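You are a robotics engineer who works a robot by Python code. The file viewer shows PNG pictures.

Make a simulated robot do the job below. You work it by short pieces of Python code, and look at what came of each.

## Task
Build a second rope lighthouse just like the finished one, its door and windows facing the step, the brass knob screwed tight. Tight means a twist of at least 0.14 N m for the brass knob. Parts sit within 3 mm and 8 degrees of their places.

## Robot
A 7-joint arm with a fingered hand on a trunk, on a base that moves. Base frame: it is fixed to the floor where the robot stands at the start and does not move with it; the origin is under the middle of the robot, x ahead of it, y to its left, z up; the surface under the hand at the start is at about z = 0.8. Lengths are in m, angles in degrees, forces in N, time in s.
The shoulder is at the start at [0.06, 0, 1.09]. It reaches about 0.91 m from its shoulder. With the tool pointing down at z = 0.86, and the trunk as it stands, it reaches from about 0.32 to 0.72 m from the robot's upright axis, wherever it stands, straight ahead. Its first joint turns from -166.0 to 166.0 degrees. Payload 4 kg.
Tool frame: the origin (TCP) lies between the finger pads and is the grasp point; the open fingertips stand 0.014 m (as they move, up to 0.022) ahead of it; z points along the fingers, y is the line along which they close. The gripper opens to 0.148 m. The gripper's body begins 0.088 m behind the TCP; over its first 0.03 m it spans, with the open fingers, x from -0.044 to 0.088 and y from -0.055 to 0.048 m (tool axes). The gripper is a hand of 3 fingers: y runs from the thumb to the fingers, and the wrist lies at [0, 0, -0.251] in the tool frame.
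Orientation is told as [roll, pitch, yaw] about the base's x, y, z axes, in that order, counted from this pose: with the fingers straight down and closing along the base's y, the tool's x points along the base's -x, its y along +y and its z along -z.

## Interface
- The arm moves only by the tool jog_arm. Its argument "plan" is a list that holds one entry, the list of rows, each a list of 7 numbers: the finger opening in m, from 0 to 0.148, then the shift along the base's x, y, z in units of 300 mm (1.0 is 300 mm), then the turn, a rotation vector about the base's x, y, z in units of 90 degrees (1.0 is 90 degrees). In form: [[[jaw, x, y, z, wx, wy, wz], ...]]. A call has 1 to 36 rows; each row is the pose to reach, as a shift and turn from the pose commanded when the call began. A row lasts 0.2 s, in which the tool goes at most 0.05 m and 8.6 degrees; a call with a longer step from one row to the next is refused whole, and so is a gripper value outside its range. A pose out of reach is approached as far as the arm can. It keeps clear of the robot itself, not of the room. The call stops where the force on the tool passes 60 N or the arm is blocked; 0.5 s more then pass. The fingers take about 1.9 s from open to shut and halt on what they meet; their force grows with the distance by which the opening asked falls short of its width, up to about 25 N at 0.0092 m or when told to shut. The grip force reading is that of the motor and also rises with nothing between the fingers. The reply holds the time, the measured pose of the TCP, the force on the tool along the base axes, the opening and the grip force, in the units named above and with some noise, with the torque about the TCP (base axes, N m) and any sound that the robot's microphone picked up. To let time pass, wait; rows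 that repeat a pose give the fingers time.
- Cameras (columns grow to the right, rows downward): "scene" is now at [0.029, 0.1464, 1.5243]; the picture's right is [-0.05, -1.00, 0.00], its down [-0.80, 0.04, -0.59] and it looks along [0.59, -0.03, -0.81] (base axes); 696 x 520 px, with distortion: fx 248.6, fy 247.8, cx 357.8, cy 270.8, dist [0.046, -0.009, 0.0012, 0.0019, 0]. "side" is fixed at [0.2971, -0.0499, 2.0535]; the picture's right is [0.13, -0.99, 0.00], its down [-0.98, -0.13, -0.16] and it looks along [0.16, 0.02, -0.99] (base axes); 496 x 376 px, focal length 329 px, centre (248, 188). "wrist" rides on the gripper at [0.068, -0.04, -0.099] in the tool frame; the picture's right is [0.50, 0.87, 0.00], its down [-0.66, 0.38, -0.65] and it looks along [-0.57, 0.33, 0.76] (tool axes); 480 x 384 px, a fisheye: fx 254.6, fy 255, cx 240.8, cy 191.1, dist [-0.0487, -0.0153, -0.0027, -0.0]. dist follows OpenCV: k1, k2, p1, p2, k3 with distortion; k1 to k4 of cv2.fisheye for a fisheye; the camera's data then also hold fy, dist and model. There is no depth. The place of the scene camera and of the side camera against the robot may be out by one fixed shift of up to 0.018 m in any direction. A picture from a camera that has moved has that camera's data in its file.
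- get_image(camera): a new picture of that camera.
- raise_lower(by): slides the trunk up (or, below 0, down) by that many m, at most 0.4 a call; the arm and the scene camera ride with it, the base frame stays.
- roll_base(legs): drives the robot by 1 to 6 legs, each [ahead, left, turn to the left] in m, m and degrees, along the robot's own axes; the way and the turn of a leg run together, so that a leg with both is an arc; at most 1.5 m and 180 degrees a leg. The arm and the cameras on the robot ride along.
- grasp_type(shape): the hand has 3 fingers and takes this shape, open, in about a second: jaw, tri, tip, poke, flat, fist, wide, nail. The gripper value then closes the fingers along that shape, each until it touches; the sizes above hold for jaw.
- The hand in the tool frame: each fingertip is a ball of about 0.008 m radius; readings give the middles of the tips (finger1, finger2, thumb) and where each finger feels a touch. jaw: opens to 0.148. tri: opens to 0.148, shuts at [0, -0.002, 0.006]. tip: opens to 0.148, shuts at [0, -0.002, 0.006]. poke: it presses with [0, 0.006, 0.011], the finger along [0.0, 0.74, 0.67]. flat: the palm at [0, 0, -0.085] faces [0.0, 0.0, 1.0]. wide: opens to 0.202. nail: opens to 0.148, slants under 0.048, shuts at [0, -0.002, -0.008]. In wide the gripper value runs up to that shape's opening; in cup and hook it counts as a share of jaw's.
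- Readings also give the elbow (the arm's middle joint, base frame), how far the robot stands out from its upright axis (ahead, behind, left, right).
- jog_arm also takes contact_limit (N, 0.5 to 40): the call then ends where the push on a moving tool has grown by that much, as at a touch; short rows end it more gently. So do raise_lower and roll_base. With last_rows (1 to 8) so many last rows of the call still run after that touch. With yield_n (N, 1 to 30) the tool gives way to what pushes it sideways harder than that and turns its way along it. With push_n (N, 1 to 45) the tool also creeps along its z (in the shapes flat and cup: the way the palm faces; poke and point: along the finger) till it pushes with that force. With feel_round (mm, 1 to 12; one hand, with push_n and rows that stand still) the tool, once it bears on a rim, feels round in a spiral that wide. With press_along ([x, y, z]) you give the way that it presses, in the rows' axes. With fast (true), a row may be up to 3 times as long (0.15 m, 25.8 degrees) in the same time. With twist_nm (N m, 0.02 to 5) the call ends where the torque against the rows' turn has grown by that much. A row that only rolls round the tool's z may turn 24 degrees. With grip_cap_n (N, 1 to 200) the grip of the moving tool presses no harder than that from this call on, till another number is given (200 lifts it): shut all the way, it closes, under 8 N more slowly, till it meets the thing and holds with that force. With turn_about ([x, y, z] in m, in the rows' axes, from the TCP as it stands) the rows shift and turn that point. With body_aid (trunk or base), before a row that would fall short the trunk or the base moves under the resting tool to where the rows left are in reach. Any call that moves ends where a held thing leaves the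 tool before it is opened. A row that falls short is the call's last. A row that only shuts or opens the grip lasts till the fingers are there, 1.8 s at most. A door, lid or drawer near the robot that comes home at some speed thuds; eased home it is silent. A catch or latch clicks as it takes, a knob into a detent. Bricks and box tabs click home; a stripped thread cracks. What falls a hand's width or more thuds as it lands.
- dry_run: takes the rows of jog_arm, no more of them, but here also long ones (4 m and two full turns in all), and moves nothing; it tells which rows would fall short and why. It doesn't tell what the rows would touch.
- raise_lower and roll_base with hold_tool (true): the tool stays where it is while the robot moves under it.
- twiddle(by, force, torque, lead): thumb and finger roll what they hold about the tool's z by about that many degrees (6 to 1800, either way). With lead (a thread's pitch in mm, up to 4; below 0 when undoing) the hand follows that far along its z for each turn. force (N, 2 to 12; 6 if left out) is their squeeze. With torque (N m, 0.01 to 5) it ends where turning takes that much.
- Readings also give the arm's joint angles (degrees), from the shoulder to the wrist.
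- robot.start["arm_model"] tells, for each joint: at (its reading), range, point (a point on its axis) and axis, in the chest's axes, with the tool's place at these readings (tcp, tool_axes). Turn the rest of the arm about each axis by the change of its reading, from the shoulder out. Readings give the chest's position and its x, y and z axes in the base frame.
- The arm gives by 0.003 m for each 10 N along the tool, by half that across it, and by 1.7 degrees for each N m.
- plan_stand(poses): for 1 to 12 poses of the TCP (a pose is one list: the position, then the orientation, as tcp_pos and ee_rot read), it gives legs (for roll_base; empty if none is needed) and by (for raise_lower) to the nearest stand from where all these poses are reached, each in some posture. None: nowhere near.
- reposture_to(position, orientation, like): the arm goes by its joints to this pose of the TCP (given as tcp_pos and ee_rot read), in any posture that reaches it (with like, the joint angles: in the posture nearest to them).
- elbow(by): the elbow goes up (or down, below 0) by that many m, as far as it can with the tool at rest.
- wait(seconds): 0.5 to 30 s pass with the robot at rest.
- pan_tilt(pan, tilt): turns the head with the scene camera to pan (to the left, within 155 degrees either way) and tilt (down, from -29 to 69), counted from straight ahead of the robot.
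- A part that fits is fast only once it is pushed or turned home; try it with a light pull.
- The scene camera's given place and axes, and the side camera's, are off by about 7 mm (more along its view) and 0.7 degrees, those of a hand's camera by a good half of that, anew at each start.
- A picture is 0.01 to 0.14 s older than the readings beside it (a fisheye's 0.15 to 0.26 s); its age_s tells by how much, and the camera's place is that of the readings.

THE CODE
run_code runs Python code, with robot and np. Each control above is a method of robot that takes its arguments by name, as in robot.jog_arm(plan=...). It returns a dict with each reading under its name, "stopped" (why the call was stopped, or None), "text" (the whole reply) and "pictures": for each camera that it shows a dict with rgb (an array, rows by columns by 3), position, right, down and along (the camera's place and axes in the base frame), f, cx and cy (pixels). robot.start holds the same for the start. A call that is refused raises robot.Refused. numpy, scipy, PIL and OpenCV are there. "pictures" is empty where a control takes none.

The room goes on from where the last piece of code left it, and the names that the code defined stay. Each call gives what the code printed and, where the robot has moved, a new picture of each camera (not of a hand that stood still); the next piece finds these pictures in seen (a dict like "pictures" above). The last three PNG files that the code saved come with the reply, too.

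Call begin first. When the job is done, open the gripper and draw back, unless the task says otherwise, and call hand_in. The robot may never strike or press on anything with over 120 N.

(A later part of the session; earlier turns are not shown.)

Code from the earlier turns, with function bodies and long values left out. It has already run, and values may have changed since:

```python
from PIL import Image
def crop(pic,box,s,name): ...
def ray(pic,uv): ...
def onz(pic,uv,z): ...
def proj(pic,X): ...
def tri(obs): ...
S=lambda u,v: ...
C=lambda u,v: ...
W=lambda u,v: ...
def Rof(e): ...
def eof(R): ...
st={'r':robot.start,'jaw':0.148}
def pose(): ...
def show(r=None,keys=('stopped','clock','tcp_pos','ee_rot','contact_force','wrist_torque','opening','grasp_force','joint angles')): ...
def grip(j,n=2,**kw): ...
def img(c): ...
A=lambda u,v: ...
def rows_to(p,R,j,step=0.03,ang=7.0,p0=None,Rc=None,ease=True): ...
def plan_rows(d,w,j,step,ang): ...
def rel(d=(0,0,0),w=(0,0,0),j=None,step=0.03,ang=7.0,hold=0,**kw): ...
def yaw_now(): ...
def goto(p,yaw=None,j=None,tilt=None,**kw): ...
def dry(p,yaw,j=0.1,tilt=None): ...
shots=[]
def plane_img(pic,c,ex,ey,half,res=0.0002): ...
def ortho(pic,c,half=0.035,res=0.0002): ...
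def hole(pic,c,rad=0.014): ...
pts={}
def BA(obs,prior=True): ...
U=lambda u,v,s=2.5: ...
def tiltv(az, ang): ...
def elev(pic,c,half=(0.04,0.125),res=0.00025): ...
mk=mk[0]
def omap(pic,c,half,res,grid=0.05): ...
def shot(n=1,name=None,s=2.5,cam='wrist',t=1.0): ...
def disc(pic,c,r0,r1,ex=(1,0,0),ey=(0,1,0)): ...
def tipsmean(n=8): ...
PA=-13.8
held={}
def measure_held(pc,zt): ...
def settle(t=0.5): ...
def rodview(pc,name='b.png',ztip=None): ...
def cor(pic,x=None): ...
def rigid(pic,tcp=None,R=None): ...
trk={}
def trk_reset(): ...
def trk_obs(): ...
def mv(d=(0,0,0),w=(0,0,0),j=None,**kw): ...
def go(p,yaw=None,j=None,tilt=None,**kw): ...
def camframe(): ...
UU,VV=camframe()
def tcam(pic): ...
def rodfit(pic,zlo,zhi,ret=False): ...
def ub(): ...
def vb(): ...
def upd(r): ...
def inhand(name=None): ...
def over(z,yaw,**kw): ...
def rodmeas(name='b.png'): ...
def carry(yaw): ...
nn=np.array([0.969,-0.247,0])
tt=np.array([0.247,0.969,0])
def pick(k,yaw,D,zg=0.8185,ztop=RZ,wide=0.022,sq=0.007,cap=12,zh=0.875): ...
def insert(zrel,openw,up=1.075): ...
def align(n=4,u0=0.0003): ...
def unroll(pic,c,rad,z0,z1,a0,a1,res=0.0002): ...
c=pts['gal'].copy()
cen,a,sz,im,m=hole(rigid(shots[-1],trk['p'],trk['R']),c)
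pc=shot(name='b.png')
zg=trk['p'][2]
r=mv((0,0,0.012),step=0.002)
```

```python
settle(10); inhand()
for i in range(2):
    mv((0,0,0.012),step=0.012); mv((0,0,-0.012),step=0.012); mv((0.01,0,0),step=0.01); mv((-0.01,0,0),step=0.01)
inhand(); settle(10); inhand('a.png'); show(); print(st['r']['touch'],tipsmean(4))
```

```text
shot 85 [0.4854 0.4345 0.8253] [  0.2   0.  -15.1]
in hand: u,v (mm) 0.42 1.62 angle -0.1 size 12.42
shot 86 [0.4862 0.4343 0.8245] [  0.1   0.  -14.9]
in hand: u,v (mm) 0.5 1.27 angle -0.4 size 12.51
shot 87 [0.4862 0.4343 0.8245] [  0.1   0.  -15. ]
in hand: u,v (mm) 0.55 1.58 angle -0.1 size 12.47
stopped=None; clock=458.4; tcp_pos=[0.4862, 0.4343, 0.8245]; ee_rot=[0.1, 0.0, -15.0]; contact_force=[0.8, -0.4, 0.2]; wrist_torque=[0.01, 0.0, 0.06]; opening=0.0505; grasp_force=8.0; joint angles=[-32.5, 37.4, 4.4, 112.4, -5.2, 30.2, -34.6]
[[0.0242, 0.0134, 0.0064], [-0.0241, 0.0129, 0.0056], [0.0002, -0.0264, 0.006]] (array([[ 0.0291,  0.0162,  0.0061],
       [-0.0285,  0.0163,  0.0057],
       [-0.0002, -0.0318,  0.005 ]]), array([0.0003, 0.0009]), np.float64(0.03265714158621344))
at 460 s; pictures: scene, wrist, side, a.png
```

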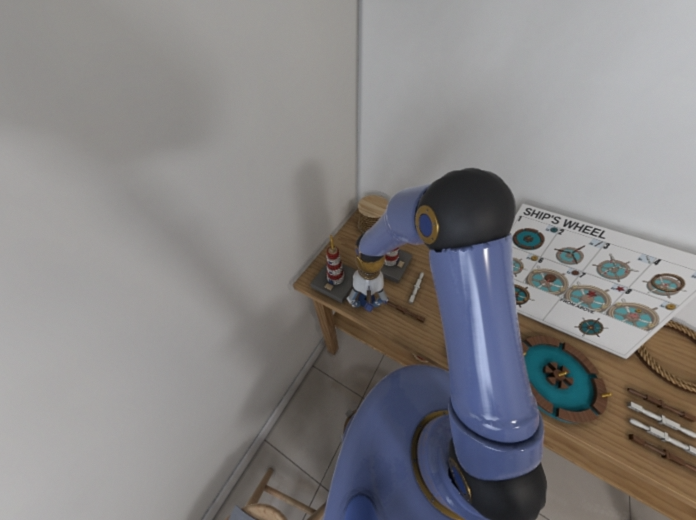

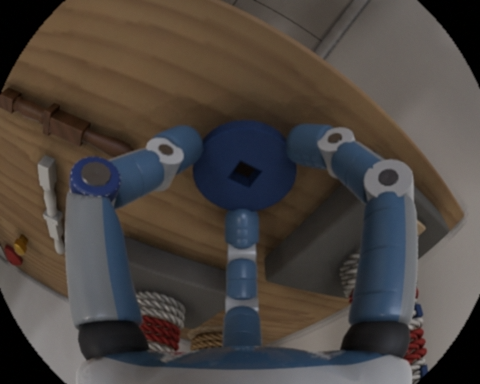

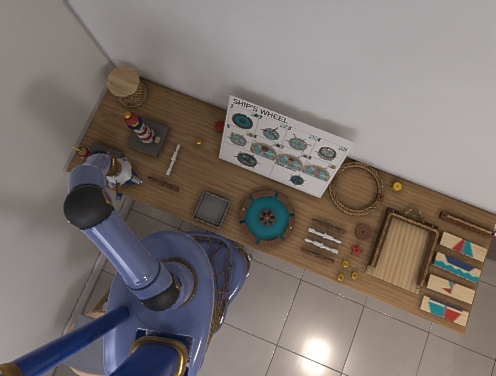

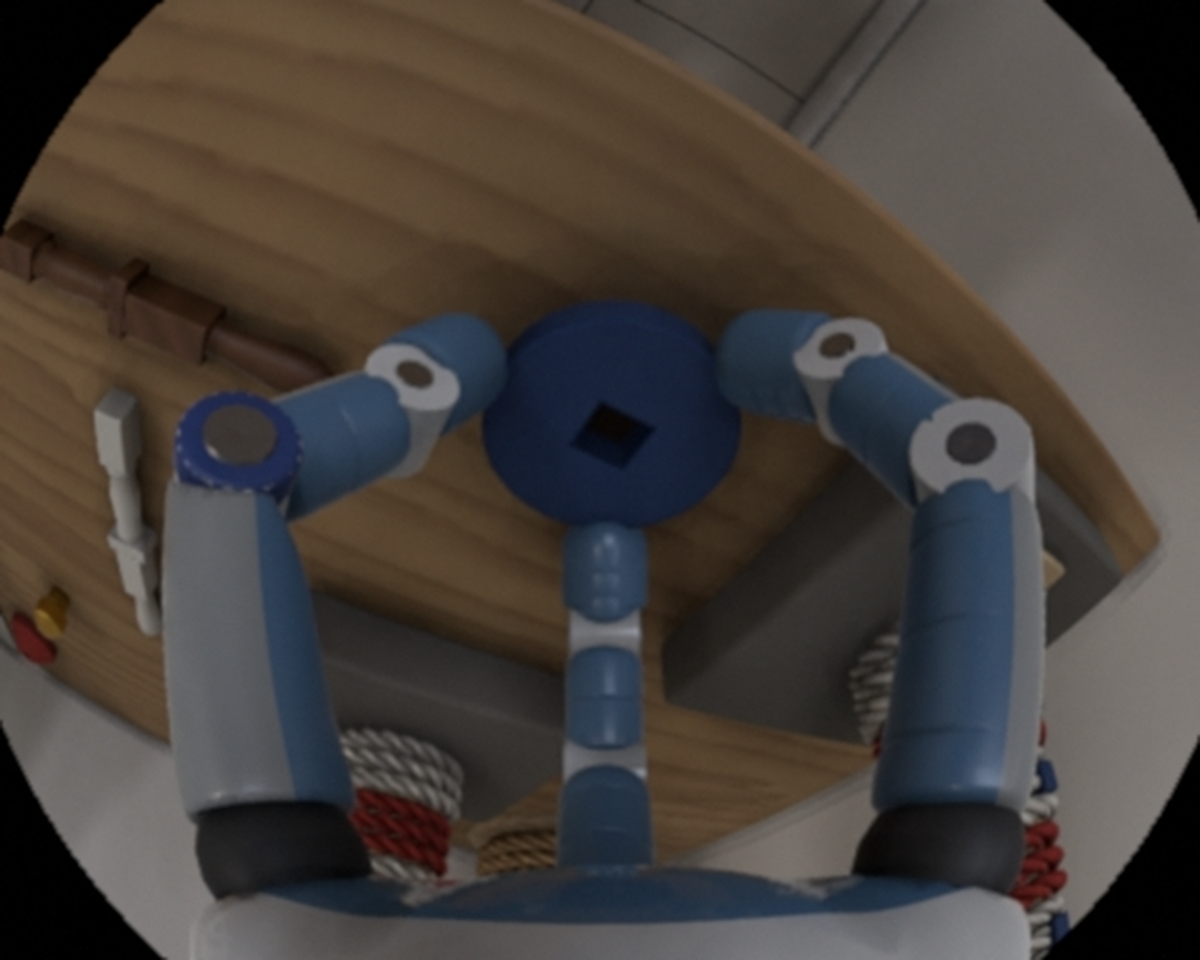

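```python
POST=np.array([0.5308,0.5539])
yaw=PA-held['ang']; print(yaw)
r=go((0.50,0.435,1.07),yaw,step=0.018); show(r)
r=over(1.07,yaw,step=0.015); inhand()
r=over(1.001,yaw,step=0.005,contact_limit=2.0); show(r)
du,dv=rodmeas()
```

```text
-13.684870715056555
stopped=None; clock=464.1; tcp_pos=[0.5005, 0.435, 1.0697]; ee_rot=[-0.4, 0.0, -14.0]; contact_force=[0.2, -0.1, -0.7]; wrist_torque=[0.02, 0.0, 0.02]; opening=0.0505; grasp_force=7.4; joint angles=[-28.7, 16.0, 7.9, 95.7, -2.5, 68.7, -38.7]
shot 88 [0.5314 0.5536 1.071 ] [ -0.1   0.3 -13.7]
in hand: u,v (mm) 3.27 1.81 angle 11.2 size 10.56
stopped=None; clock=470.8; tcp_pos=[0.5273, 0.5518, 1.0003]; ee_rot=[-0.1, 0.3, -13.7]; contact_force=[-0.1, -0.2, -0.1]; wrist_torque=[0.02, 0.0, 0.04]; opening=0.0505; grasp_force=7.6; joint angles=[-38.6, 35.6, 7.6, 77.6, -4.5, 67.4, -29.9]
shot 89 [0.5273 0.5519 1.0005] [ -0.1   0.3 -13.7]
rod u,v 3.14 1.45 width 6.0; rod minus hole u,v -0.13 -0.36; rod in base [0.5307 0.5536] tcp [0.5281 0.5513 1.0009] [ -0.01   0.04 -13.69]
at 472 s; pictures: scene, wrist, side, a.png, b.png
```

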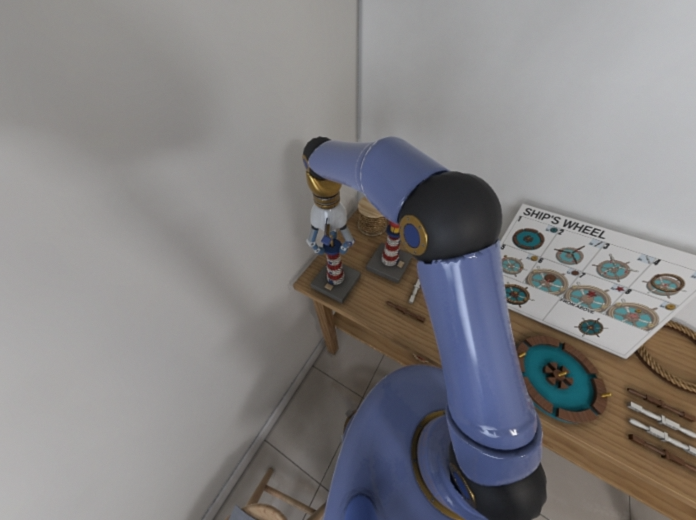

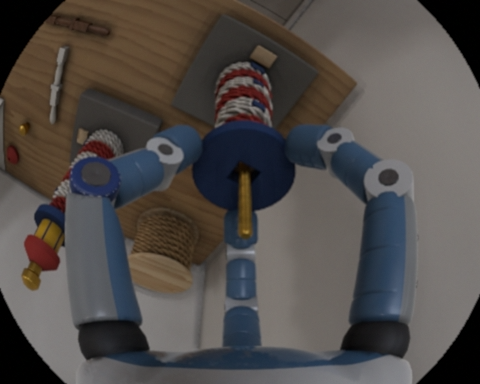

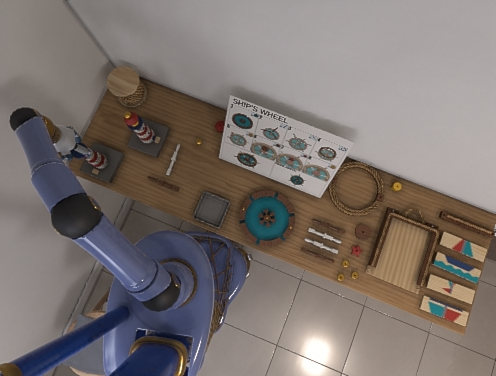

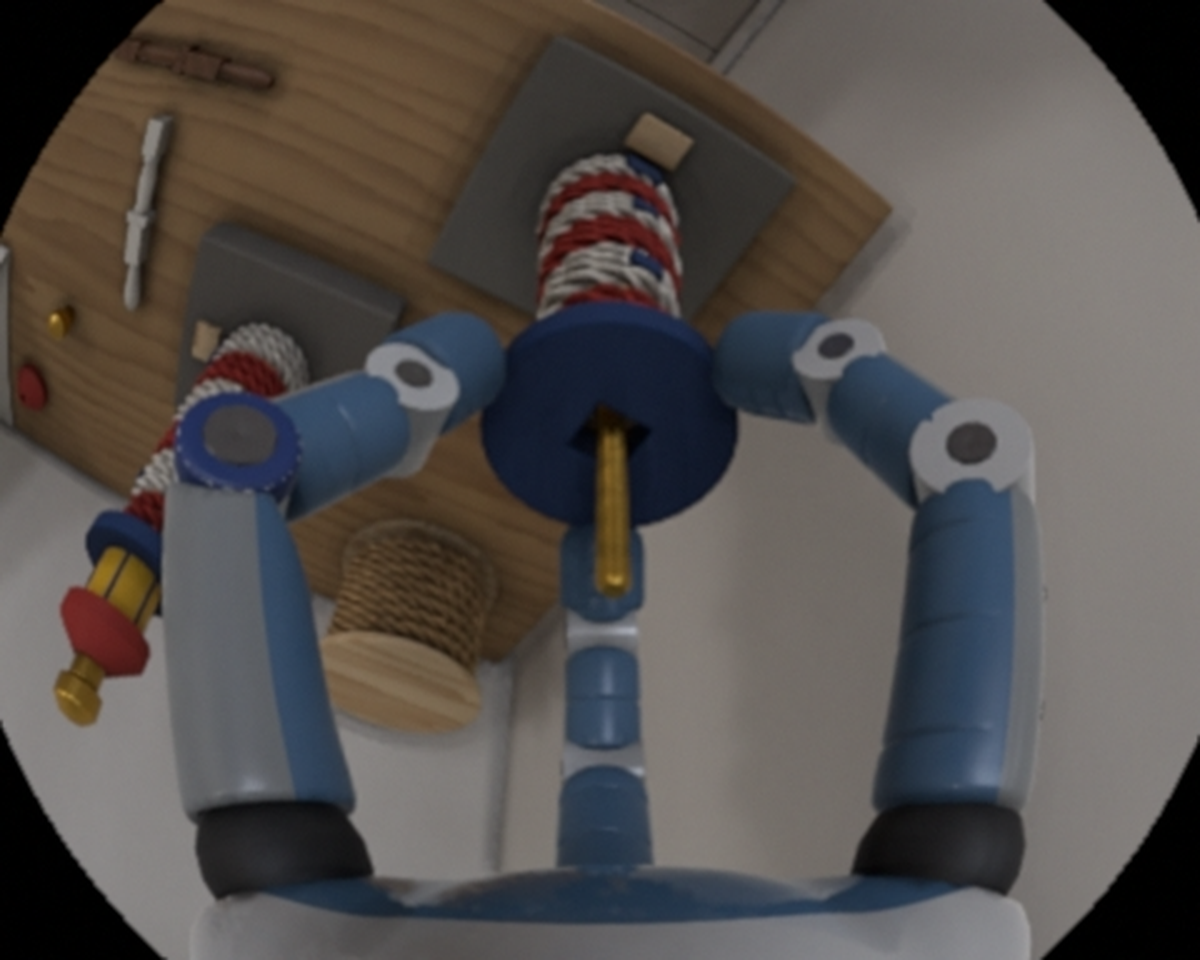

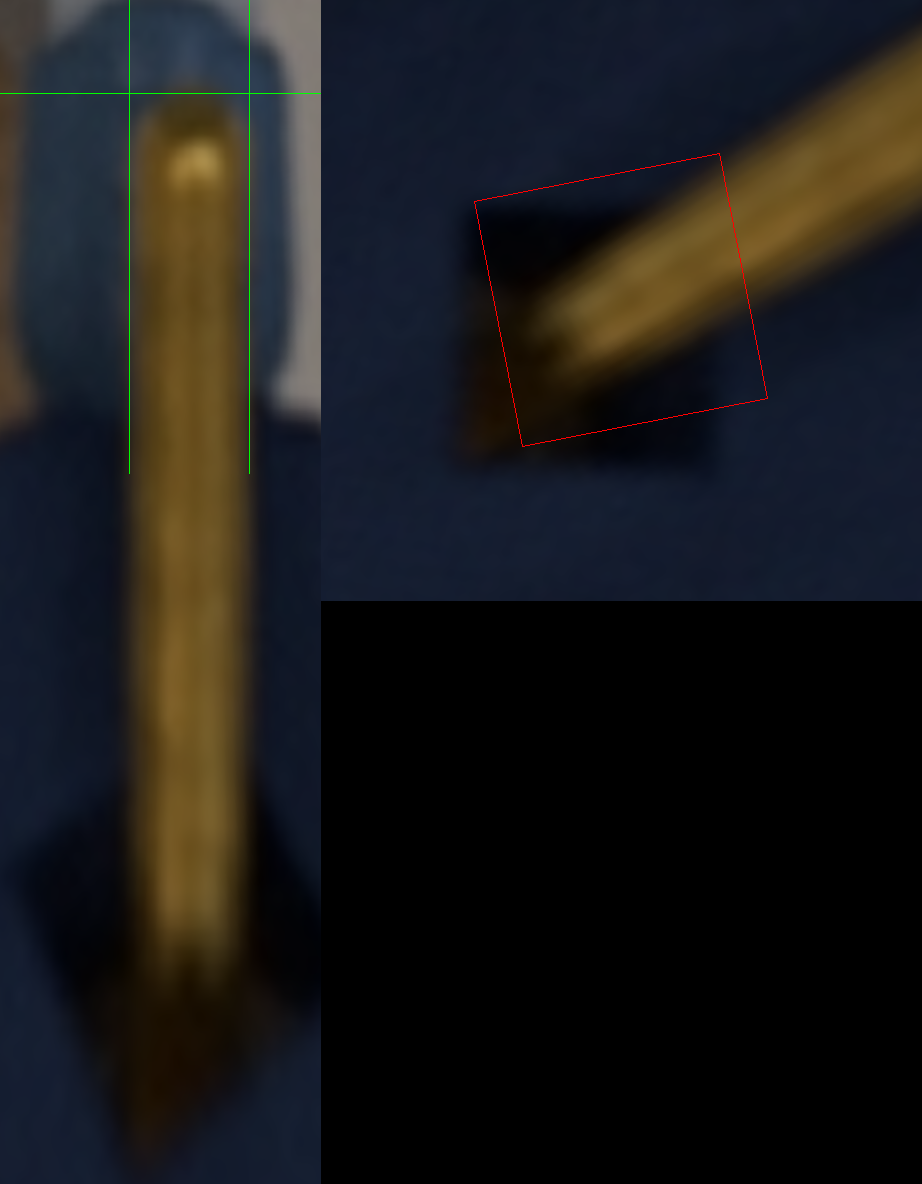

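```python
held['off']=0.00080*UU+0.00098*VV+np.array([0,0,held['zt']]); held['ang']=-0.7
mv(0.0021*ub()+0.0004*vb()+np.array([0,0,-0.004]),(0,0,0.4),step=0.002,hold=1); st['yaw']+=0.4
if align(u0=0.0002):
    r=mv((0,0,0.981-trk['p'][2]),step=0.0006,contact_limit=2.0); show(r)
    pc=shot(name='b.png'); print(st['r']['mean force'])
```

```text
shot 90 [0.5305 0.5526 0.9974] [ -0.1   0.3 -13.7]
rod u,v 0.85 1.23 width 5.7; rod minus hole u,v 0.05 0.24; rod in base [0.5305 0.5538] tcp [0.53   0.5523 0.997 ] [ -0.02   0.07 -13.34]
STOPPED: stopped in row 24: the force on the tool changed by as much as was asked; the commanded pose now lies on the row's line, as far along as the tool got
stopped=stopped in row 24: the force on the tool changed by as much as was asked; the commanded pose now lies on the row's line, as far along as the tool got; clock=478.4; tcp_pos=[0.5313, 0.5524, 0.985]; ee_rot=[-0.1, 0.3, -13.7]; contact_force=[0.5, 0.3, 1.4]; wrist_torque=[-0.02, 0.0, 0.0]; opening=0.0509; grasp_force=8.4; joint angles=[-38.5, 37.0, 7.5, 78.2, -4.8, 65.4, -29.9]
shot 91 [0.5313 0.5524 0.985 ] [ -0.1   0.3 -13.7]
[0.05, -0.16, 0.96]
at 480 s; pictures: scene, wrist, side, a.png, c.png, b.png
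```

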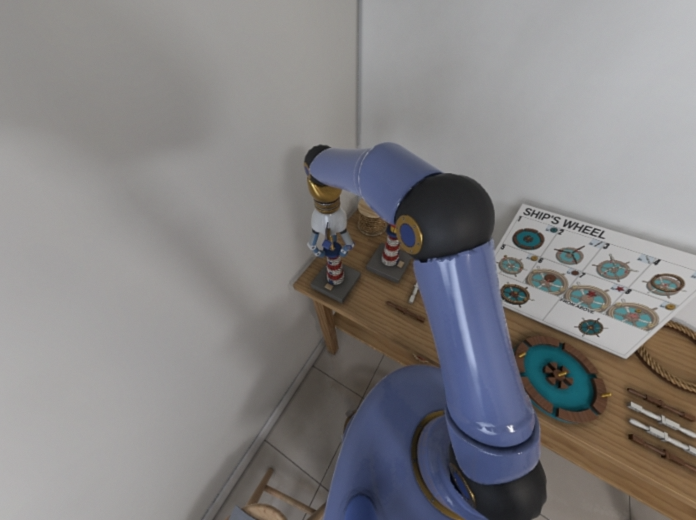

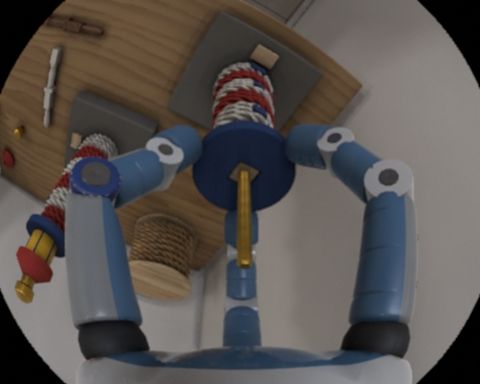

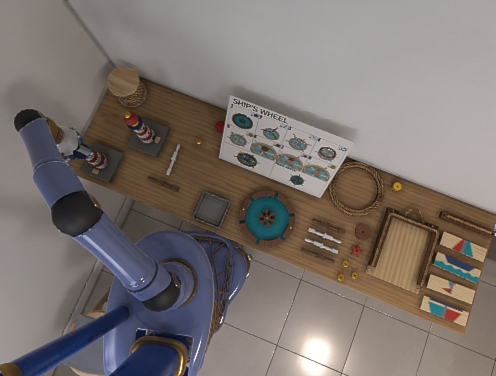

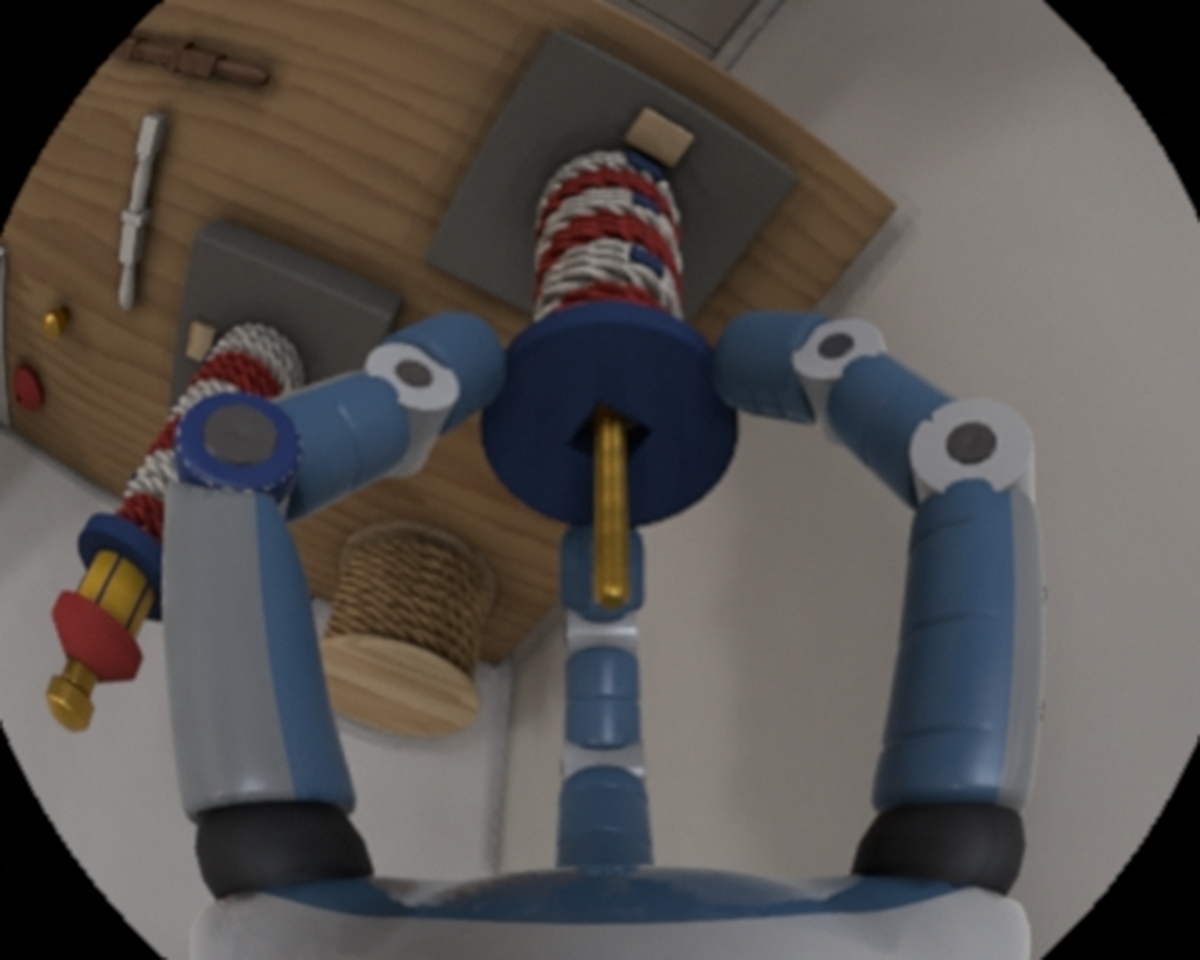

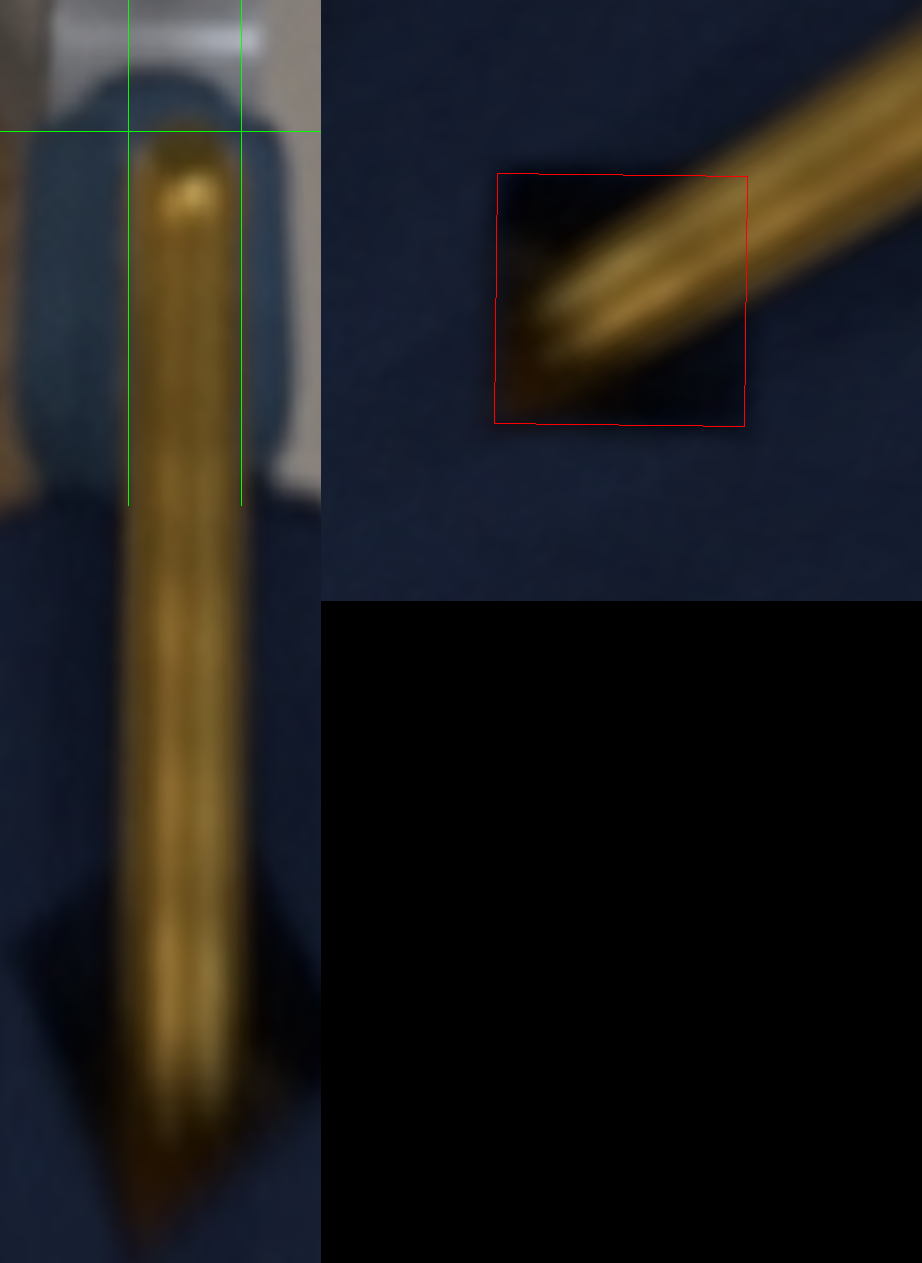

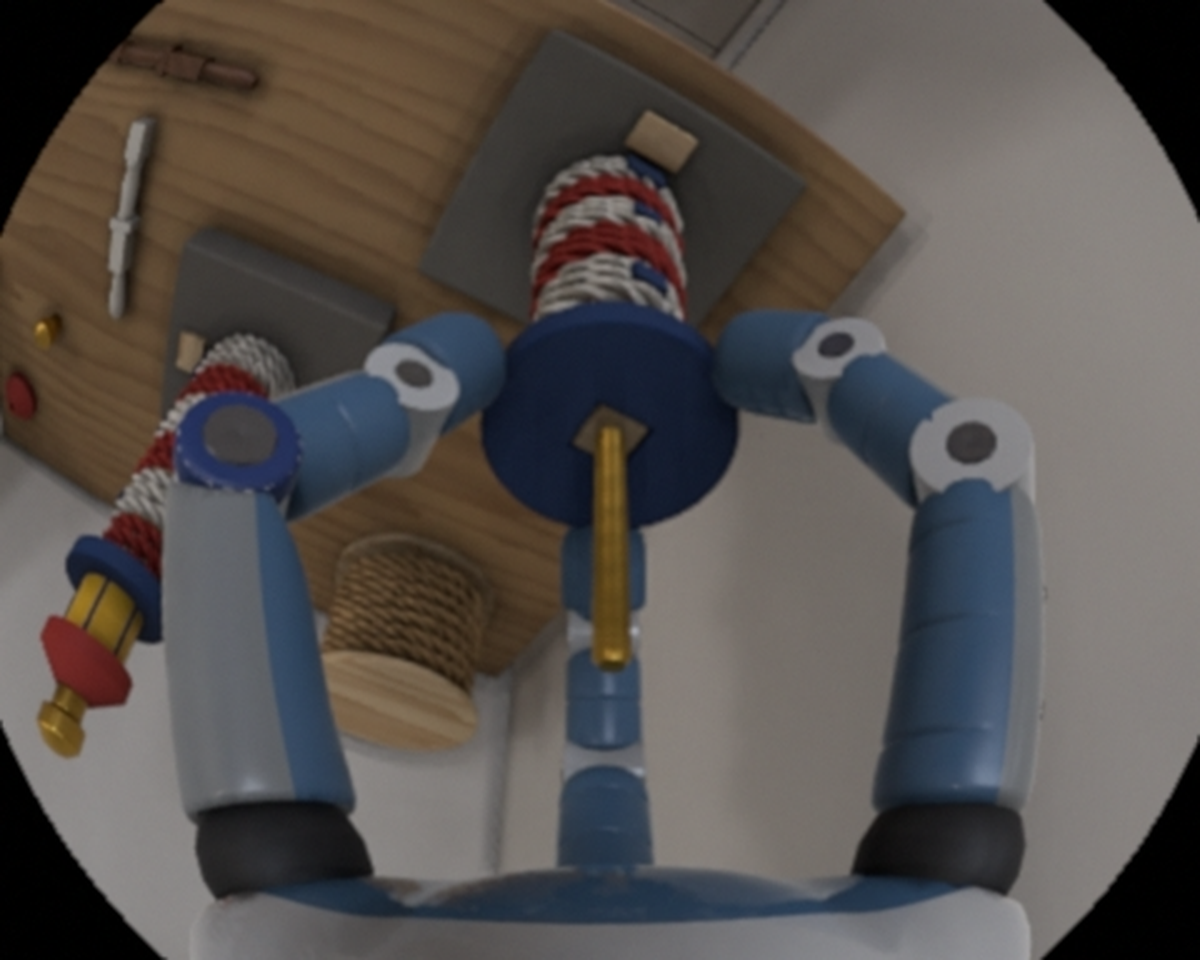

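```python
grip(0.07,3); mv((0,0,1.09-trk['p'][2]),step=0.015); shot(name='a.png')
go((0.48,0.40,1.11),-15); go((0.47,0.14,1.10),-15); show()
d=-0.56*tt-0.0*nn
r=upd(robot.roll_base(legs=[[-0.03,0.0,0],[float(d[0]),float(d[1]),0]])); show(r,('stopped','tcp_pos','ee_rot','robot x, y, heading','stands out')); settle(); trk_reset()
upd(robot.pan_tilt(pan=-25,tilt=55))
```

```text
shot 92 [0.5299 0.5522 1.0897] [ -0.1   0.3 -13.7]
stopped=None; clock=489.7; tcp_pos=[0.4685, 0.1406, 1.099]; ee_rot=[0.0, -0.2, -14.7]; contact_force=[-0.5, 0.2, 0.7]; wrist_torque=[0.01, 0.04, 0.0]; opening=0.0694; grasp_force=0.0; joint angles=[-6.3, -3.6, -13.0, 114.0, -0.9, 69.4, -81.7]
stopped=None; tcp_pos=[0.3003, -0.4014, 1.1011]; ee_rot=[0.0, -0.1, -14.8]; robot x, y, heading=[-0.0896, -0.361, -0.3]; stands out=[0.464, 0.331, 0.34, 0.326]
at 496 s; pictures: scene, wrist, side, a.png
```

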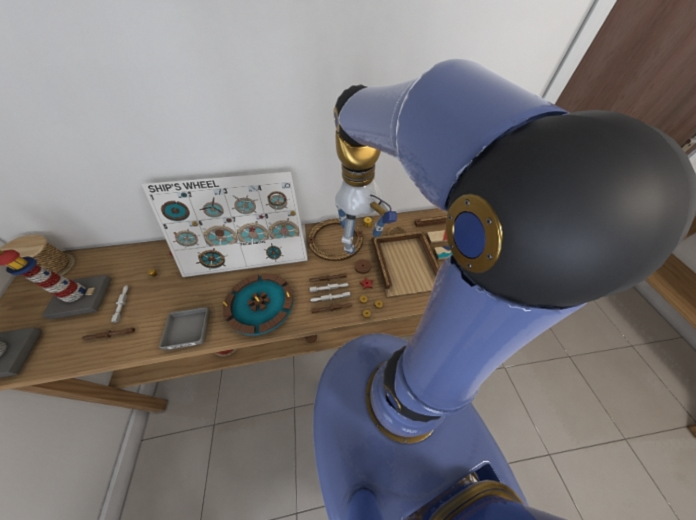

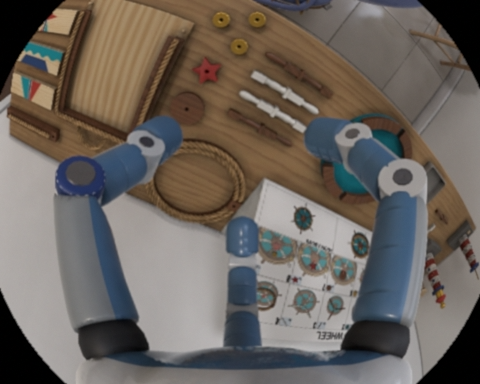

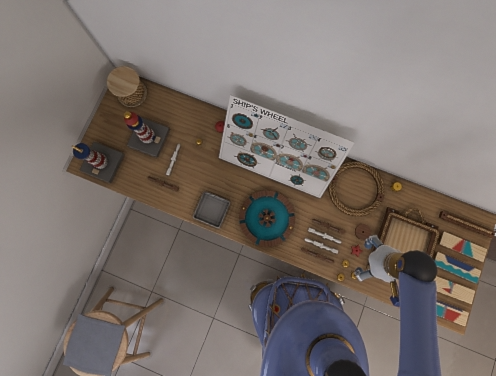

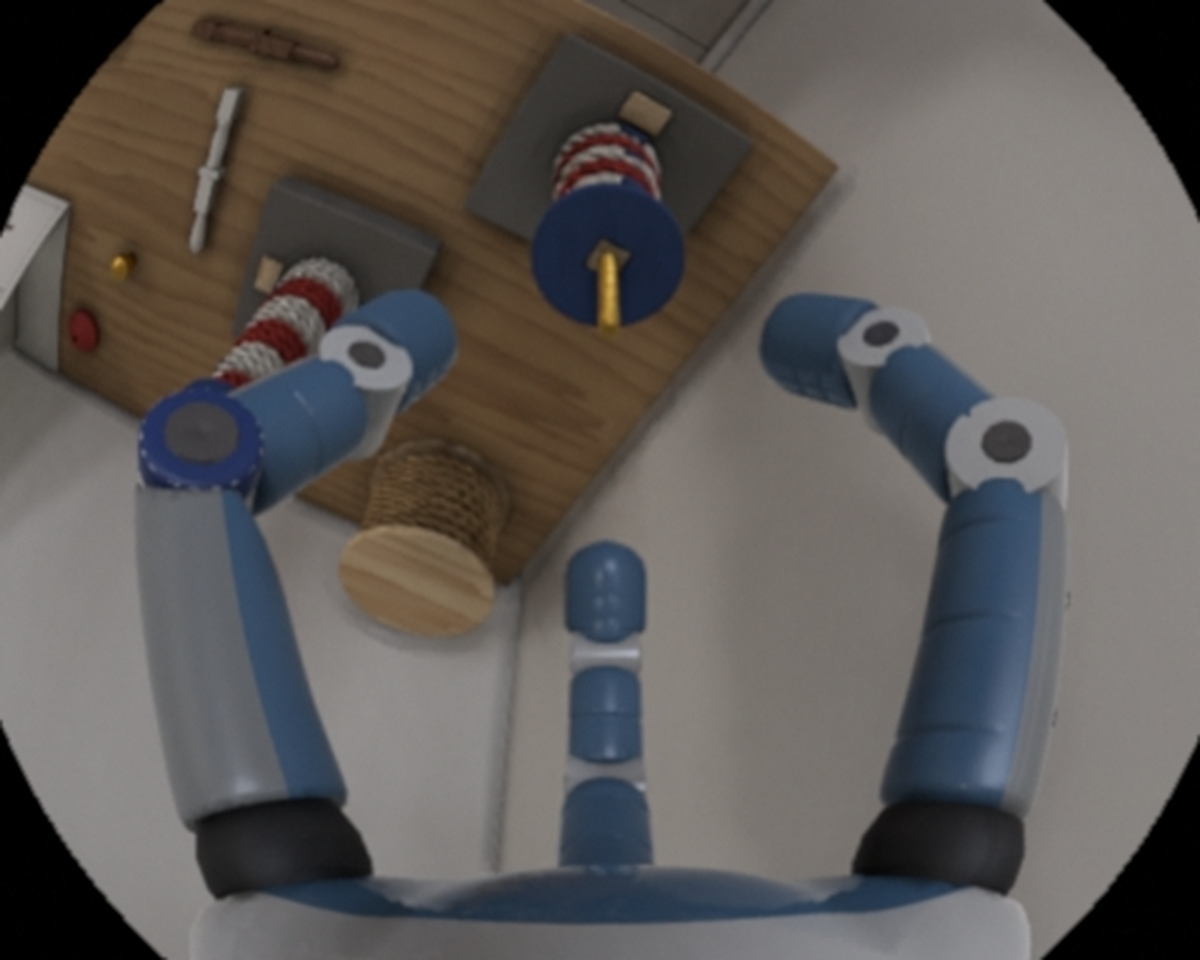

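```python
d=-0.06*tt+0.02*nn
r=upd(robot.roll_base(legs=[[float(d[0]),float(d[1]),0]])); show(r,('stopped','tcp_pos','ee_rot','robot x, y, heading')); settle(); trk_reset()
go((0.49,-0.53,0.95),-70,j=0.09); pa=shot(name='a.png'); ia=len(shots)-1
go((0.51,-0.58,0.92),16); pb=shot(name='b.png'); ib=len(shots)-1; show()
```

```text
stopped=None; tcp_pos=[0.305, -0.4641, 1.101]; ee_rot=[0.0, -0.1, -14.9]; robot x, y, heading=[-0.0843, -0.4241, 0.1]
shot 93 [ 0.4886 -0.5303  0.9482] [ -0.1   0.1 -70. ]
shot 94 [ 0.5112 -0.5807  0.9205] [ 0.1  0.2 16.3]
stopped=None; clock=506.0; tcp_pos=[0.5112, -0.5807, 0.9205]; ee_rot=[0.1, 0.2, 16.3]; contact_force=[0.3, -0.5, -0.3]; wrist_torque=[-0.01, 0.02, 0.0]; opening=0.0894; grasp_force=0.0; joint angles=[17.1, 44.8, 1.0, 76.3, -0.9, 59.1, -122.2]
at 506 s; pictures: scene, wrist, side, a.png, b.png
```

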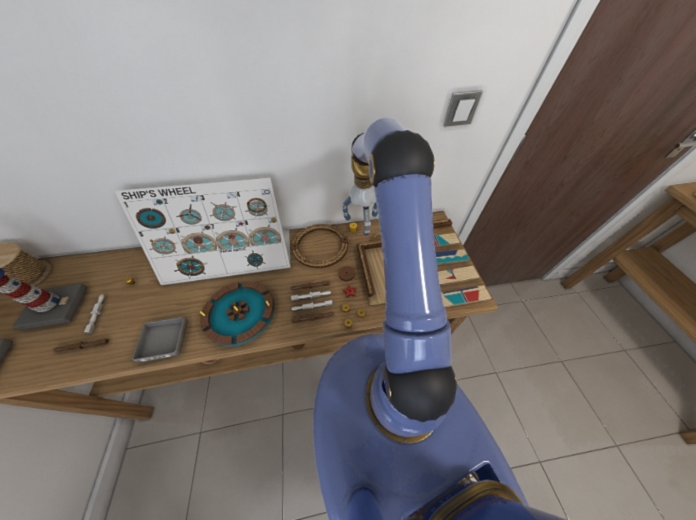

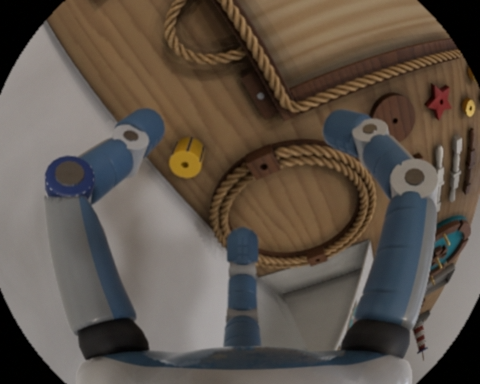

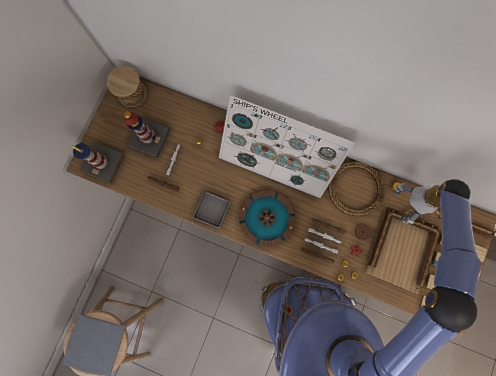

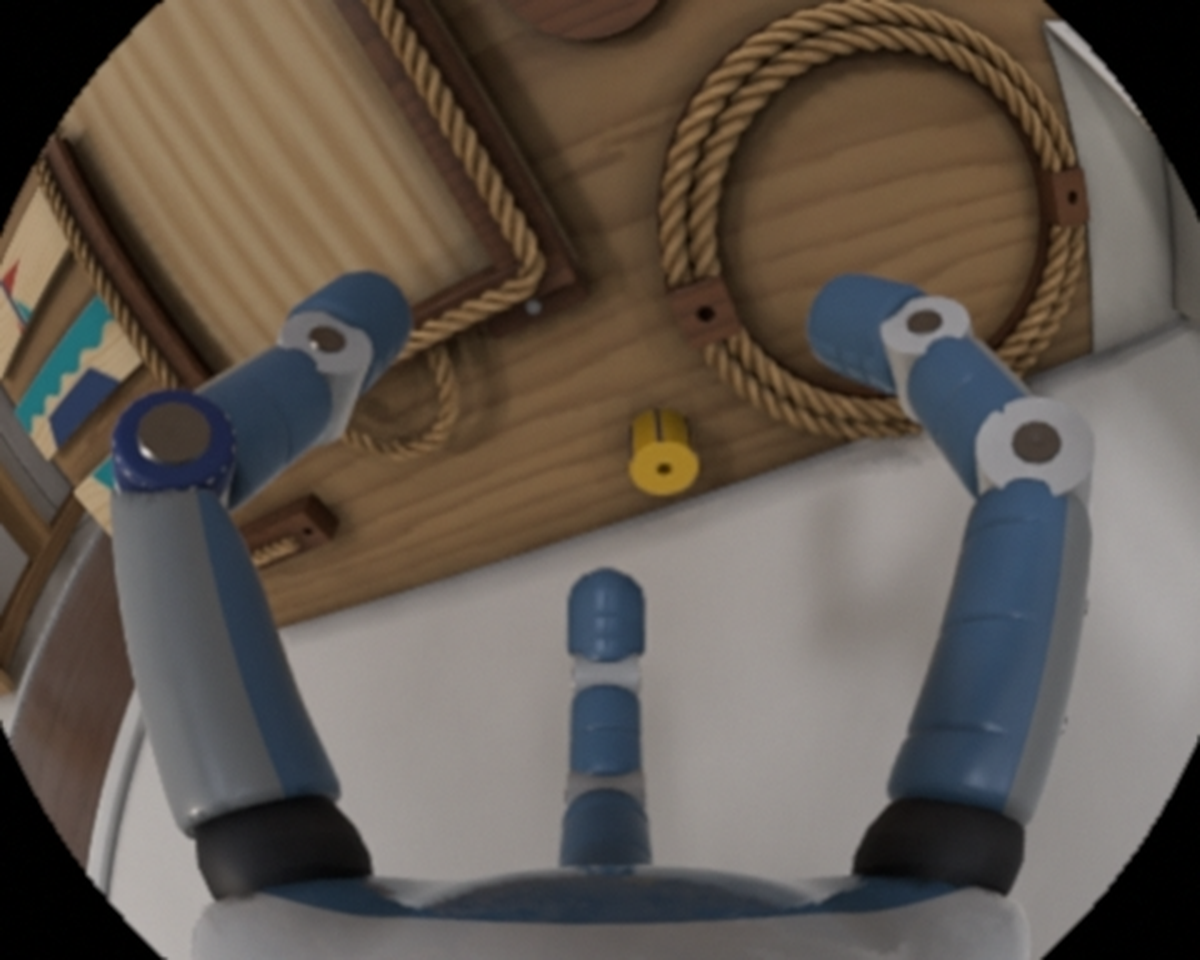

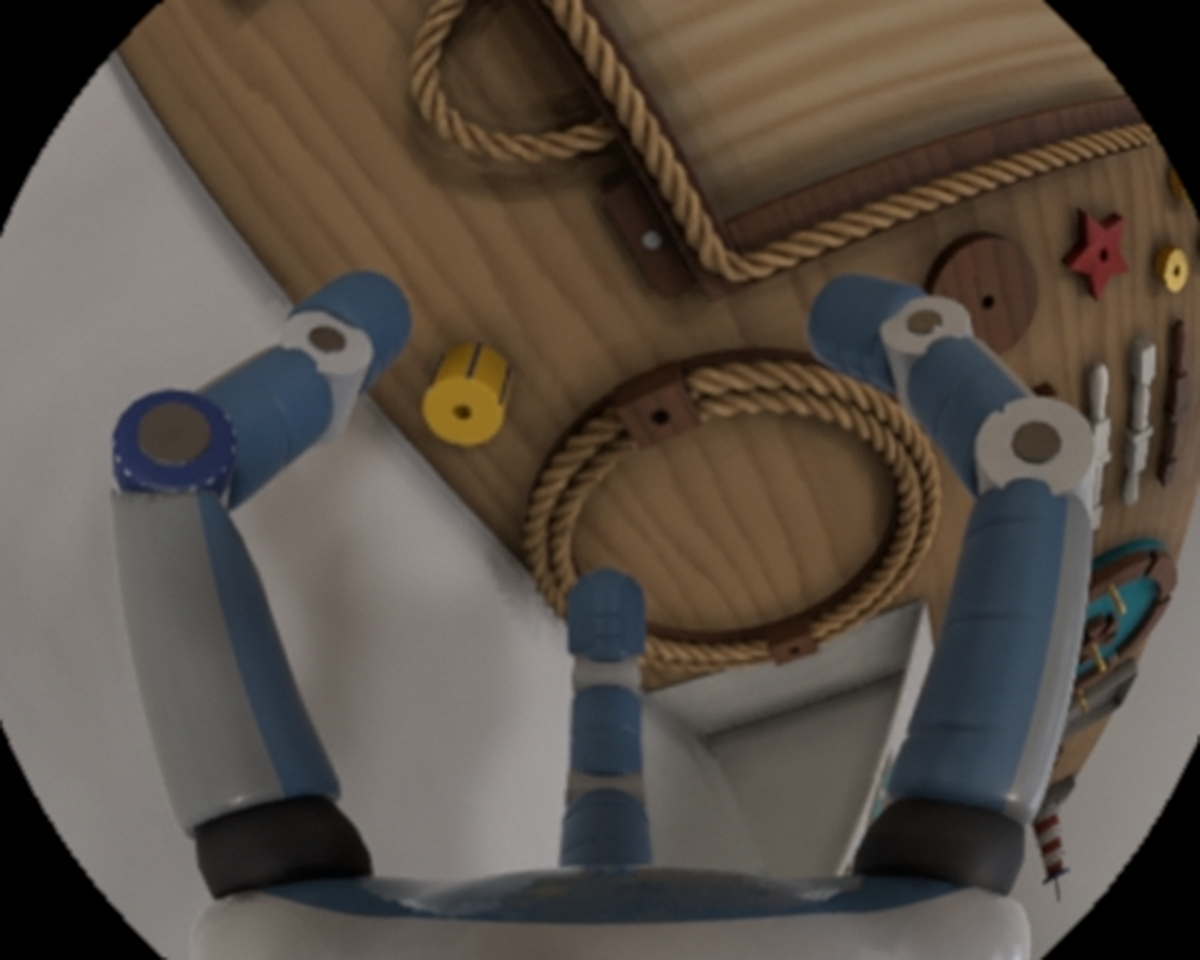

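```python
L,e=tri([(pa,U(664,468)),(pb,U(462,411))]); print(L,e,L@nn)
print('back edge',[(onz(pb,U(*uv),0.8)@nn).round(4) for uv in [(125,60),(240,235),(450,485)]],[(onz(pa,U(*uv),0.8)@nn).round(4) for uv in [(300,622),(560,540),(800,458)]])
Image.fromarray(np.hstack([ortho(pa,L,0.05,0.00015)[0],ortho(pb,L,0.05,0.00015)[0]])).save('a.png')
print(mk)
Image.fromarray(np.vstack([unroll(pa,L,0.016,0.797,0.832,90,330),unroll(pb,L,0.016,0.797,0.832,90,330),unroll(cor(shots[12]),mk,0.016,0.975,1.01,150,390),unroll(cor(shots[11]),mk,0.016,0.975,1.01,150,390),unroll(cor(shots[18]),mk,0.016,0.975,1.01,30,270)])).resize((900,1315)).save('b.png')
```

```text
[ 0.5875 -0.5772  0.8253] [array([-0.1, -0.1]), array([-0.1,  0.1])] 0.7118603190673103
back edge [np.float64(0.7565), np.float64(0.7578), np.float64(0.7566)] [np.float64(0.7573), np.float64(0.7565), np.float64(0.7558)]
[0.6534 0.3941 1.0417]
at 506 s; pictures: a.png, b.png
```

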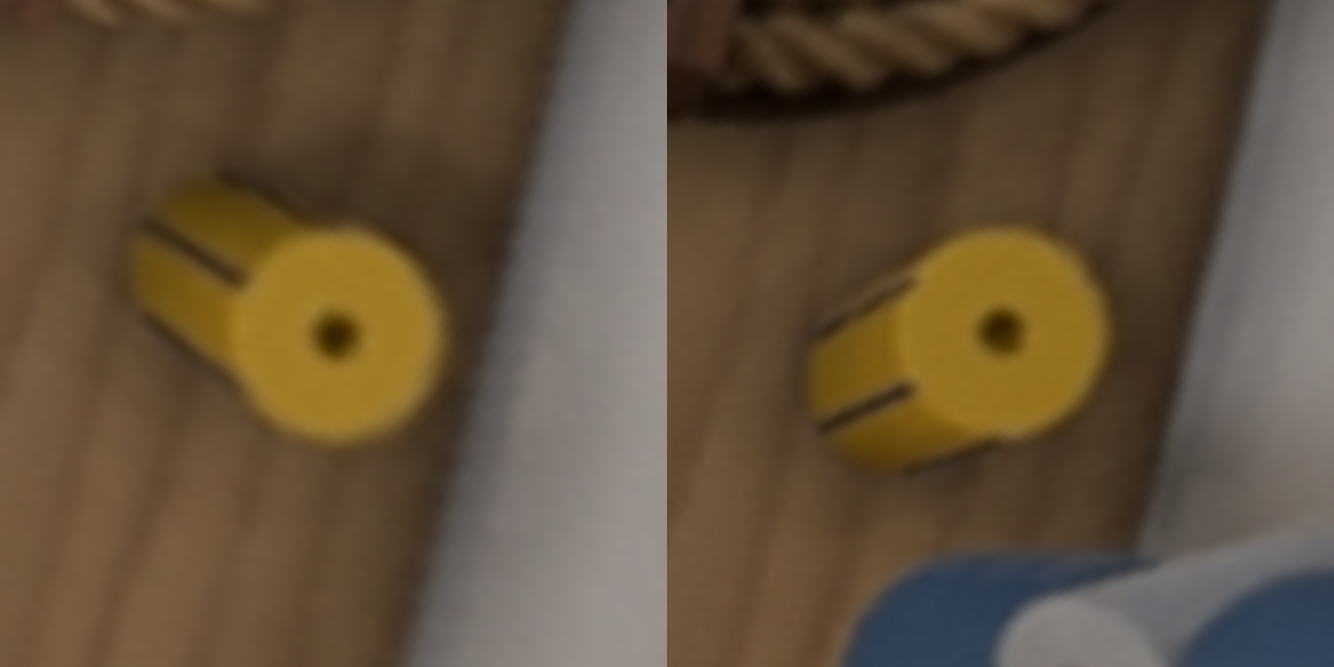

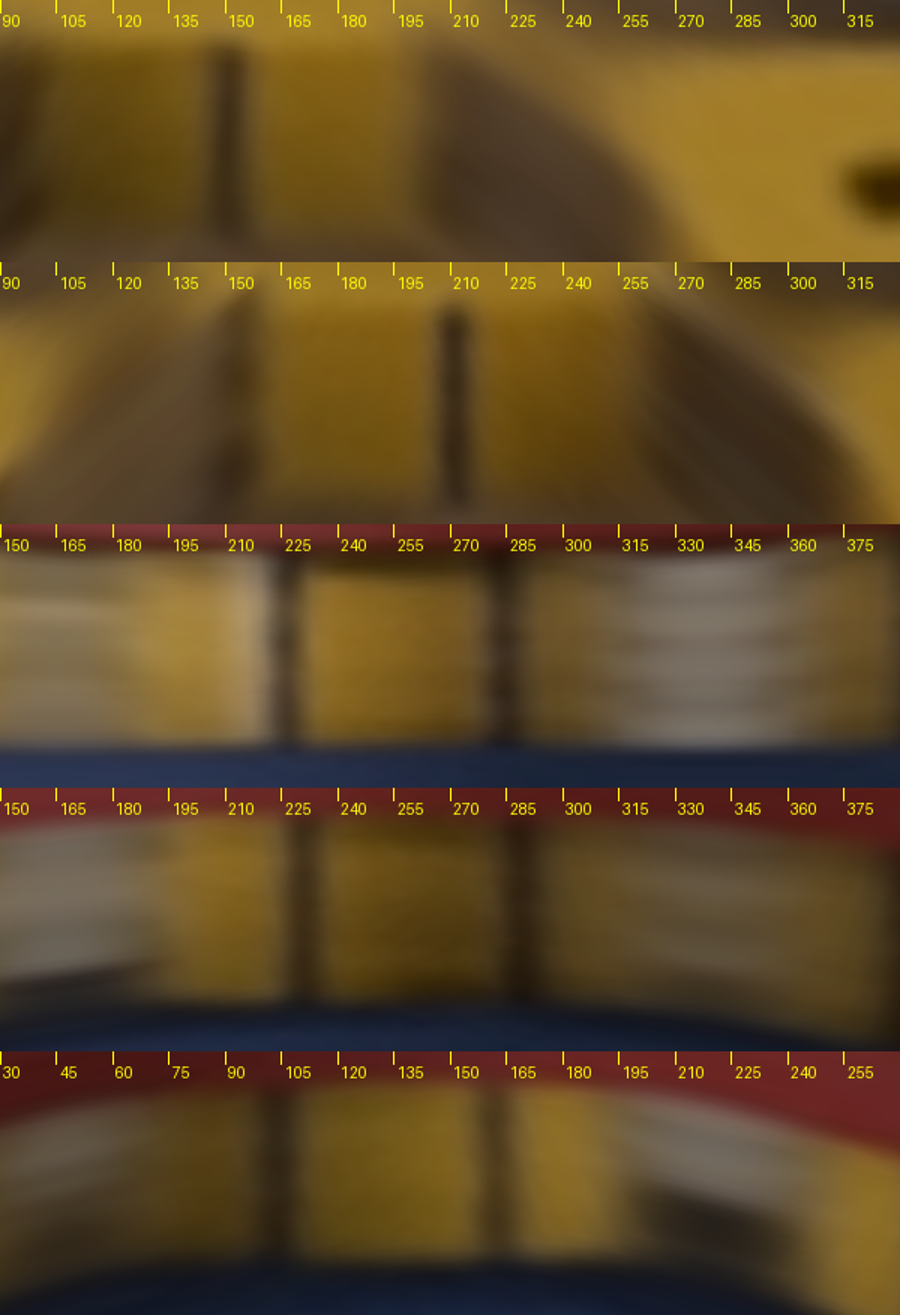

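```python
def az_line(obs_):
    A_=[];b_=[]
    for pc,uv in obs_:
        d=ray(pc,uv)[0][:2]; d/=np.linalg.norm(d); m=np.array([-d[1],d[0]]); A_.append(m); b_.append(m@pc['position'][:2])
    x,res,_,_=np.linalg.lstsq(np.array(A_),np.array(b_),rcond=None); return x,np.array(A_)@x-np.array(b_)
x,e=az_line([(cor(shots[10]),U(305,640)),(cor(shots[8]),U(716,780)),(cor(shots[38]),U(440,700)),(cor(shots[6]),U(386,780)),(cor(shots[5]),U(697,840)),(cor(shots[92]),U(510,700))]); print(x,e,x@nn[:2],x@tt[:2])
omap(pb,(0.55,-0.58,0.81),(0.14,0.14),0.0003,grid=0.02).save('a.png')
```

```text
[0.9332 0.592 ] [ 0.0002  0.0006 -0.0016 -0.0005  0.0002  0.0011] 0.758053933614768 0.8041391697786286
at 506 s; pictures: a.png
```

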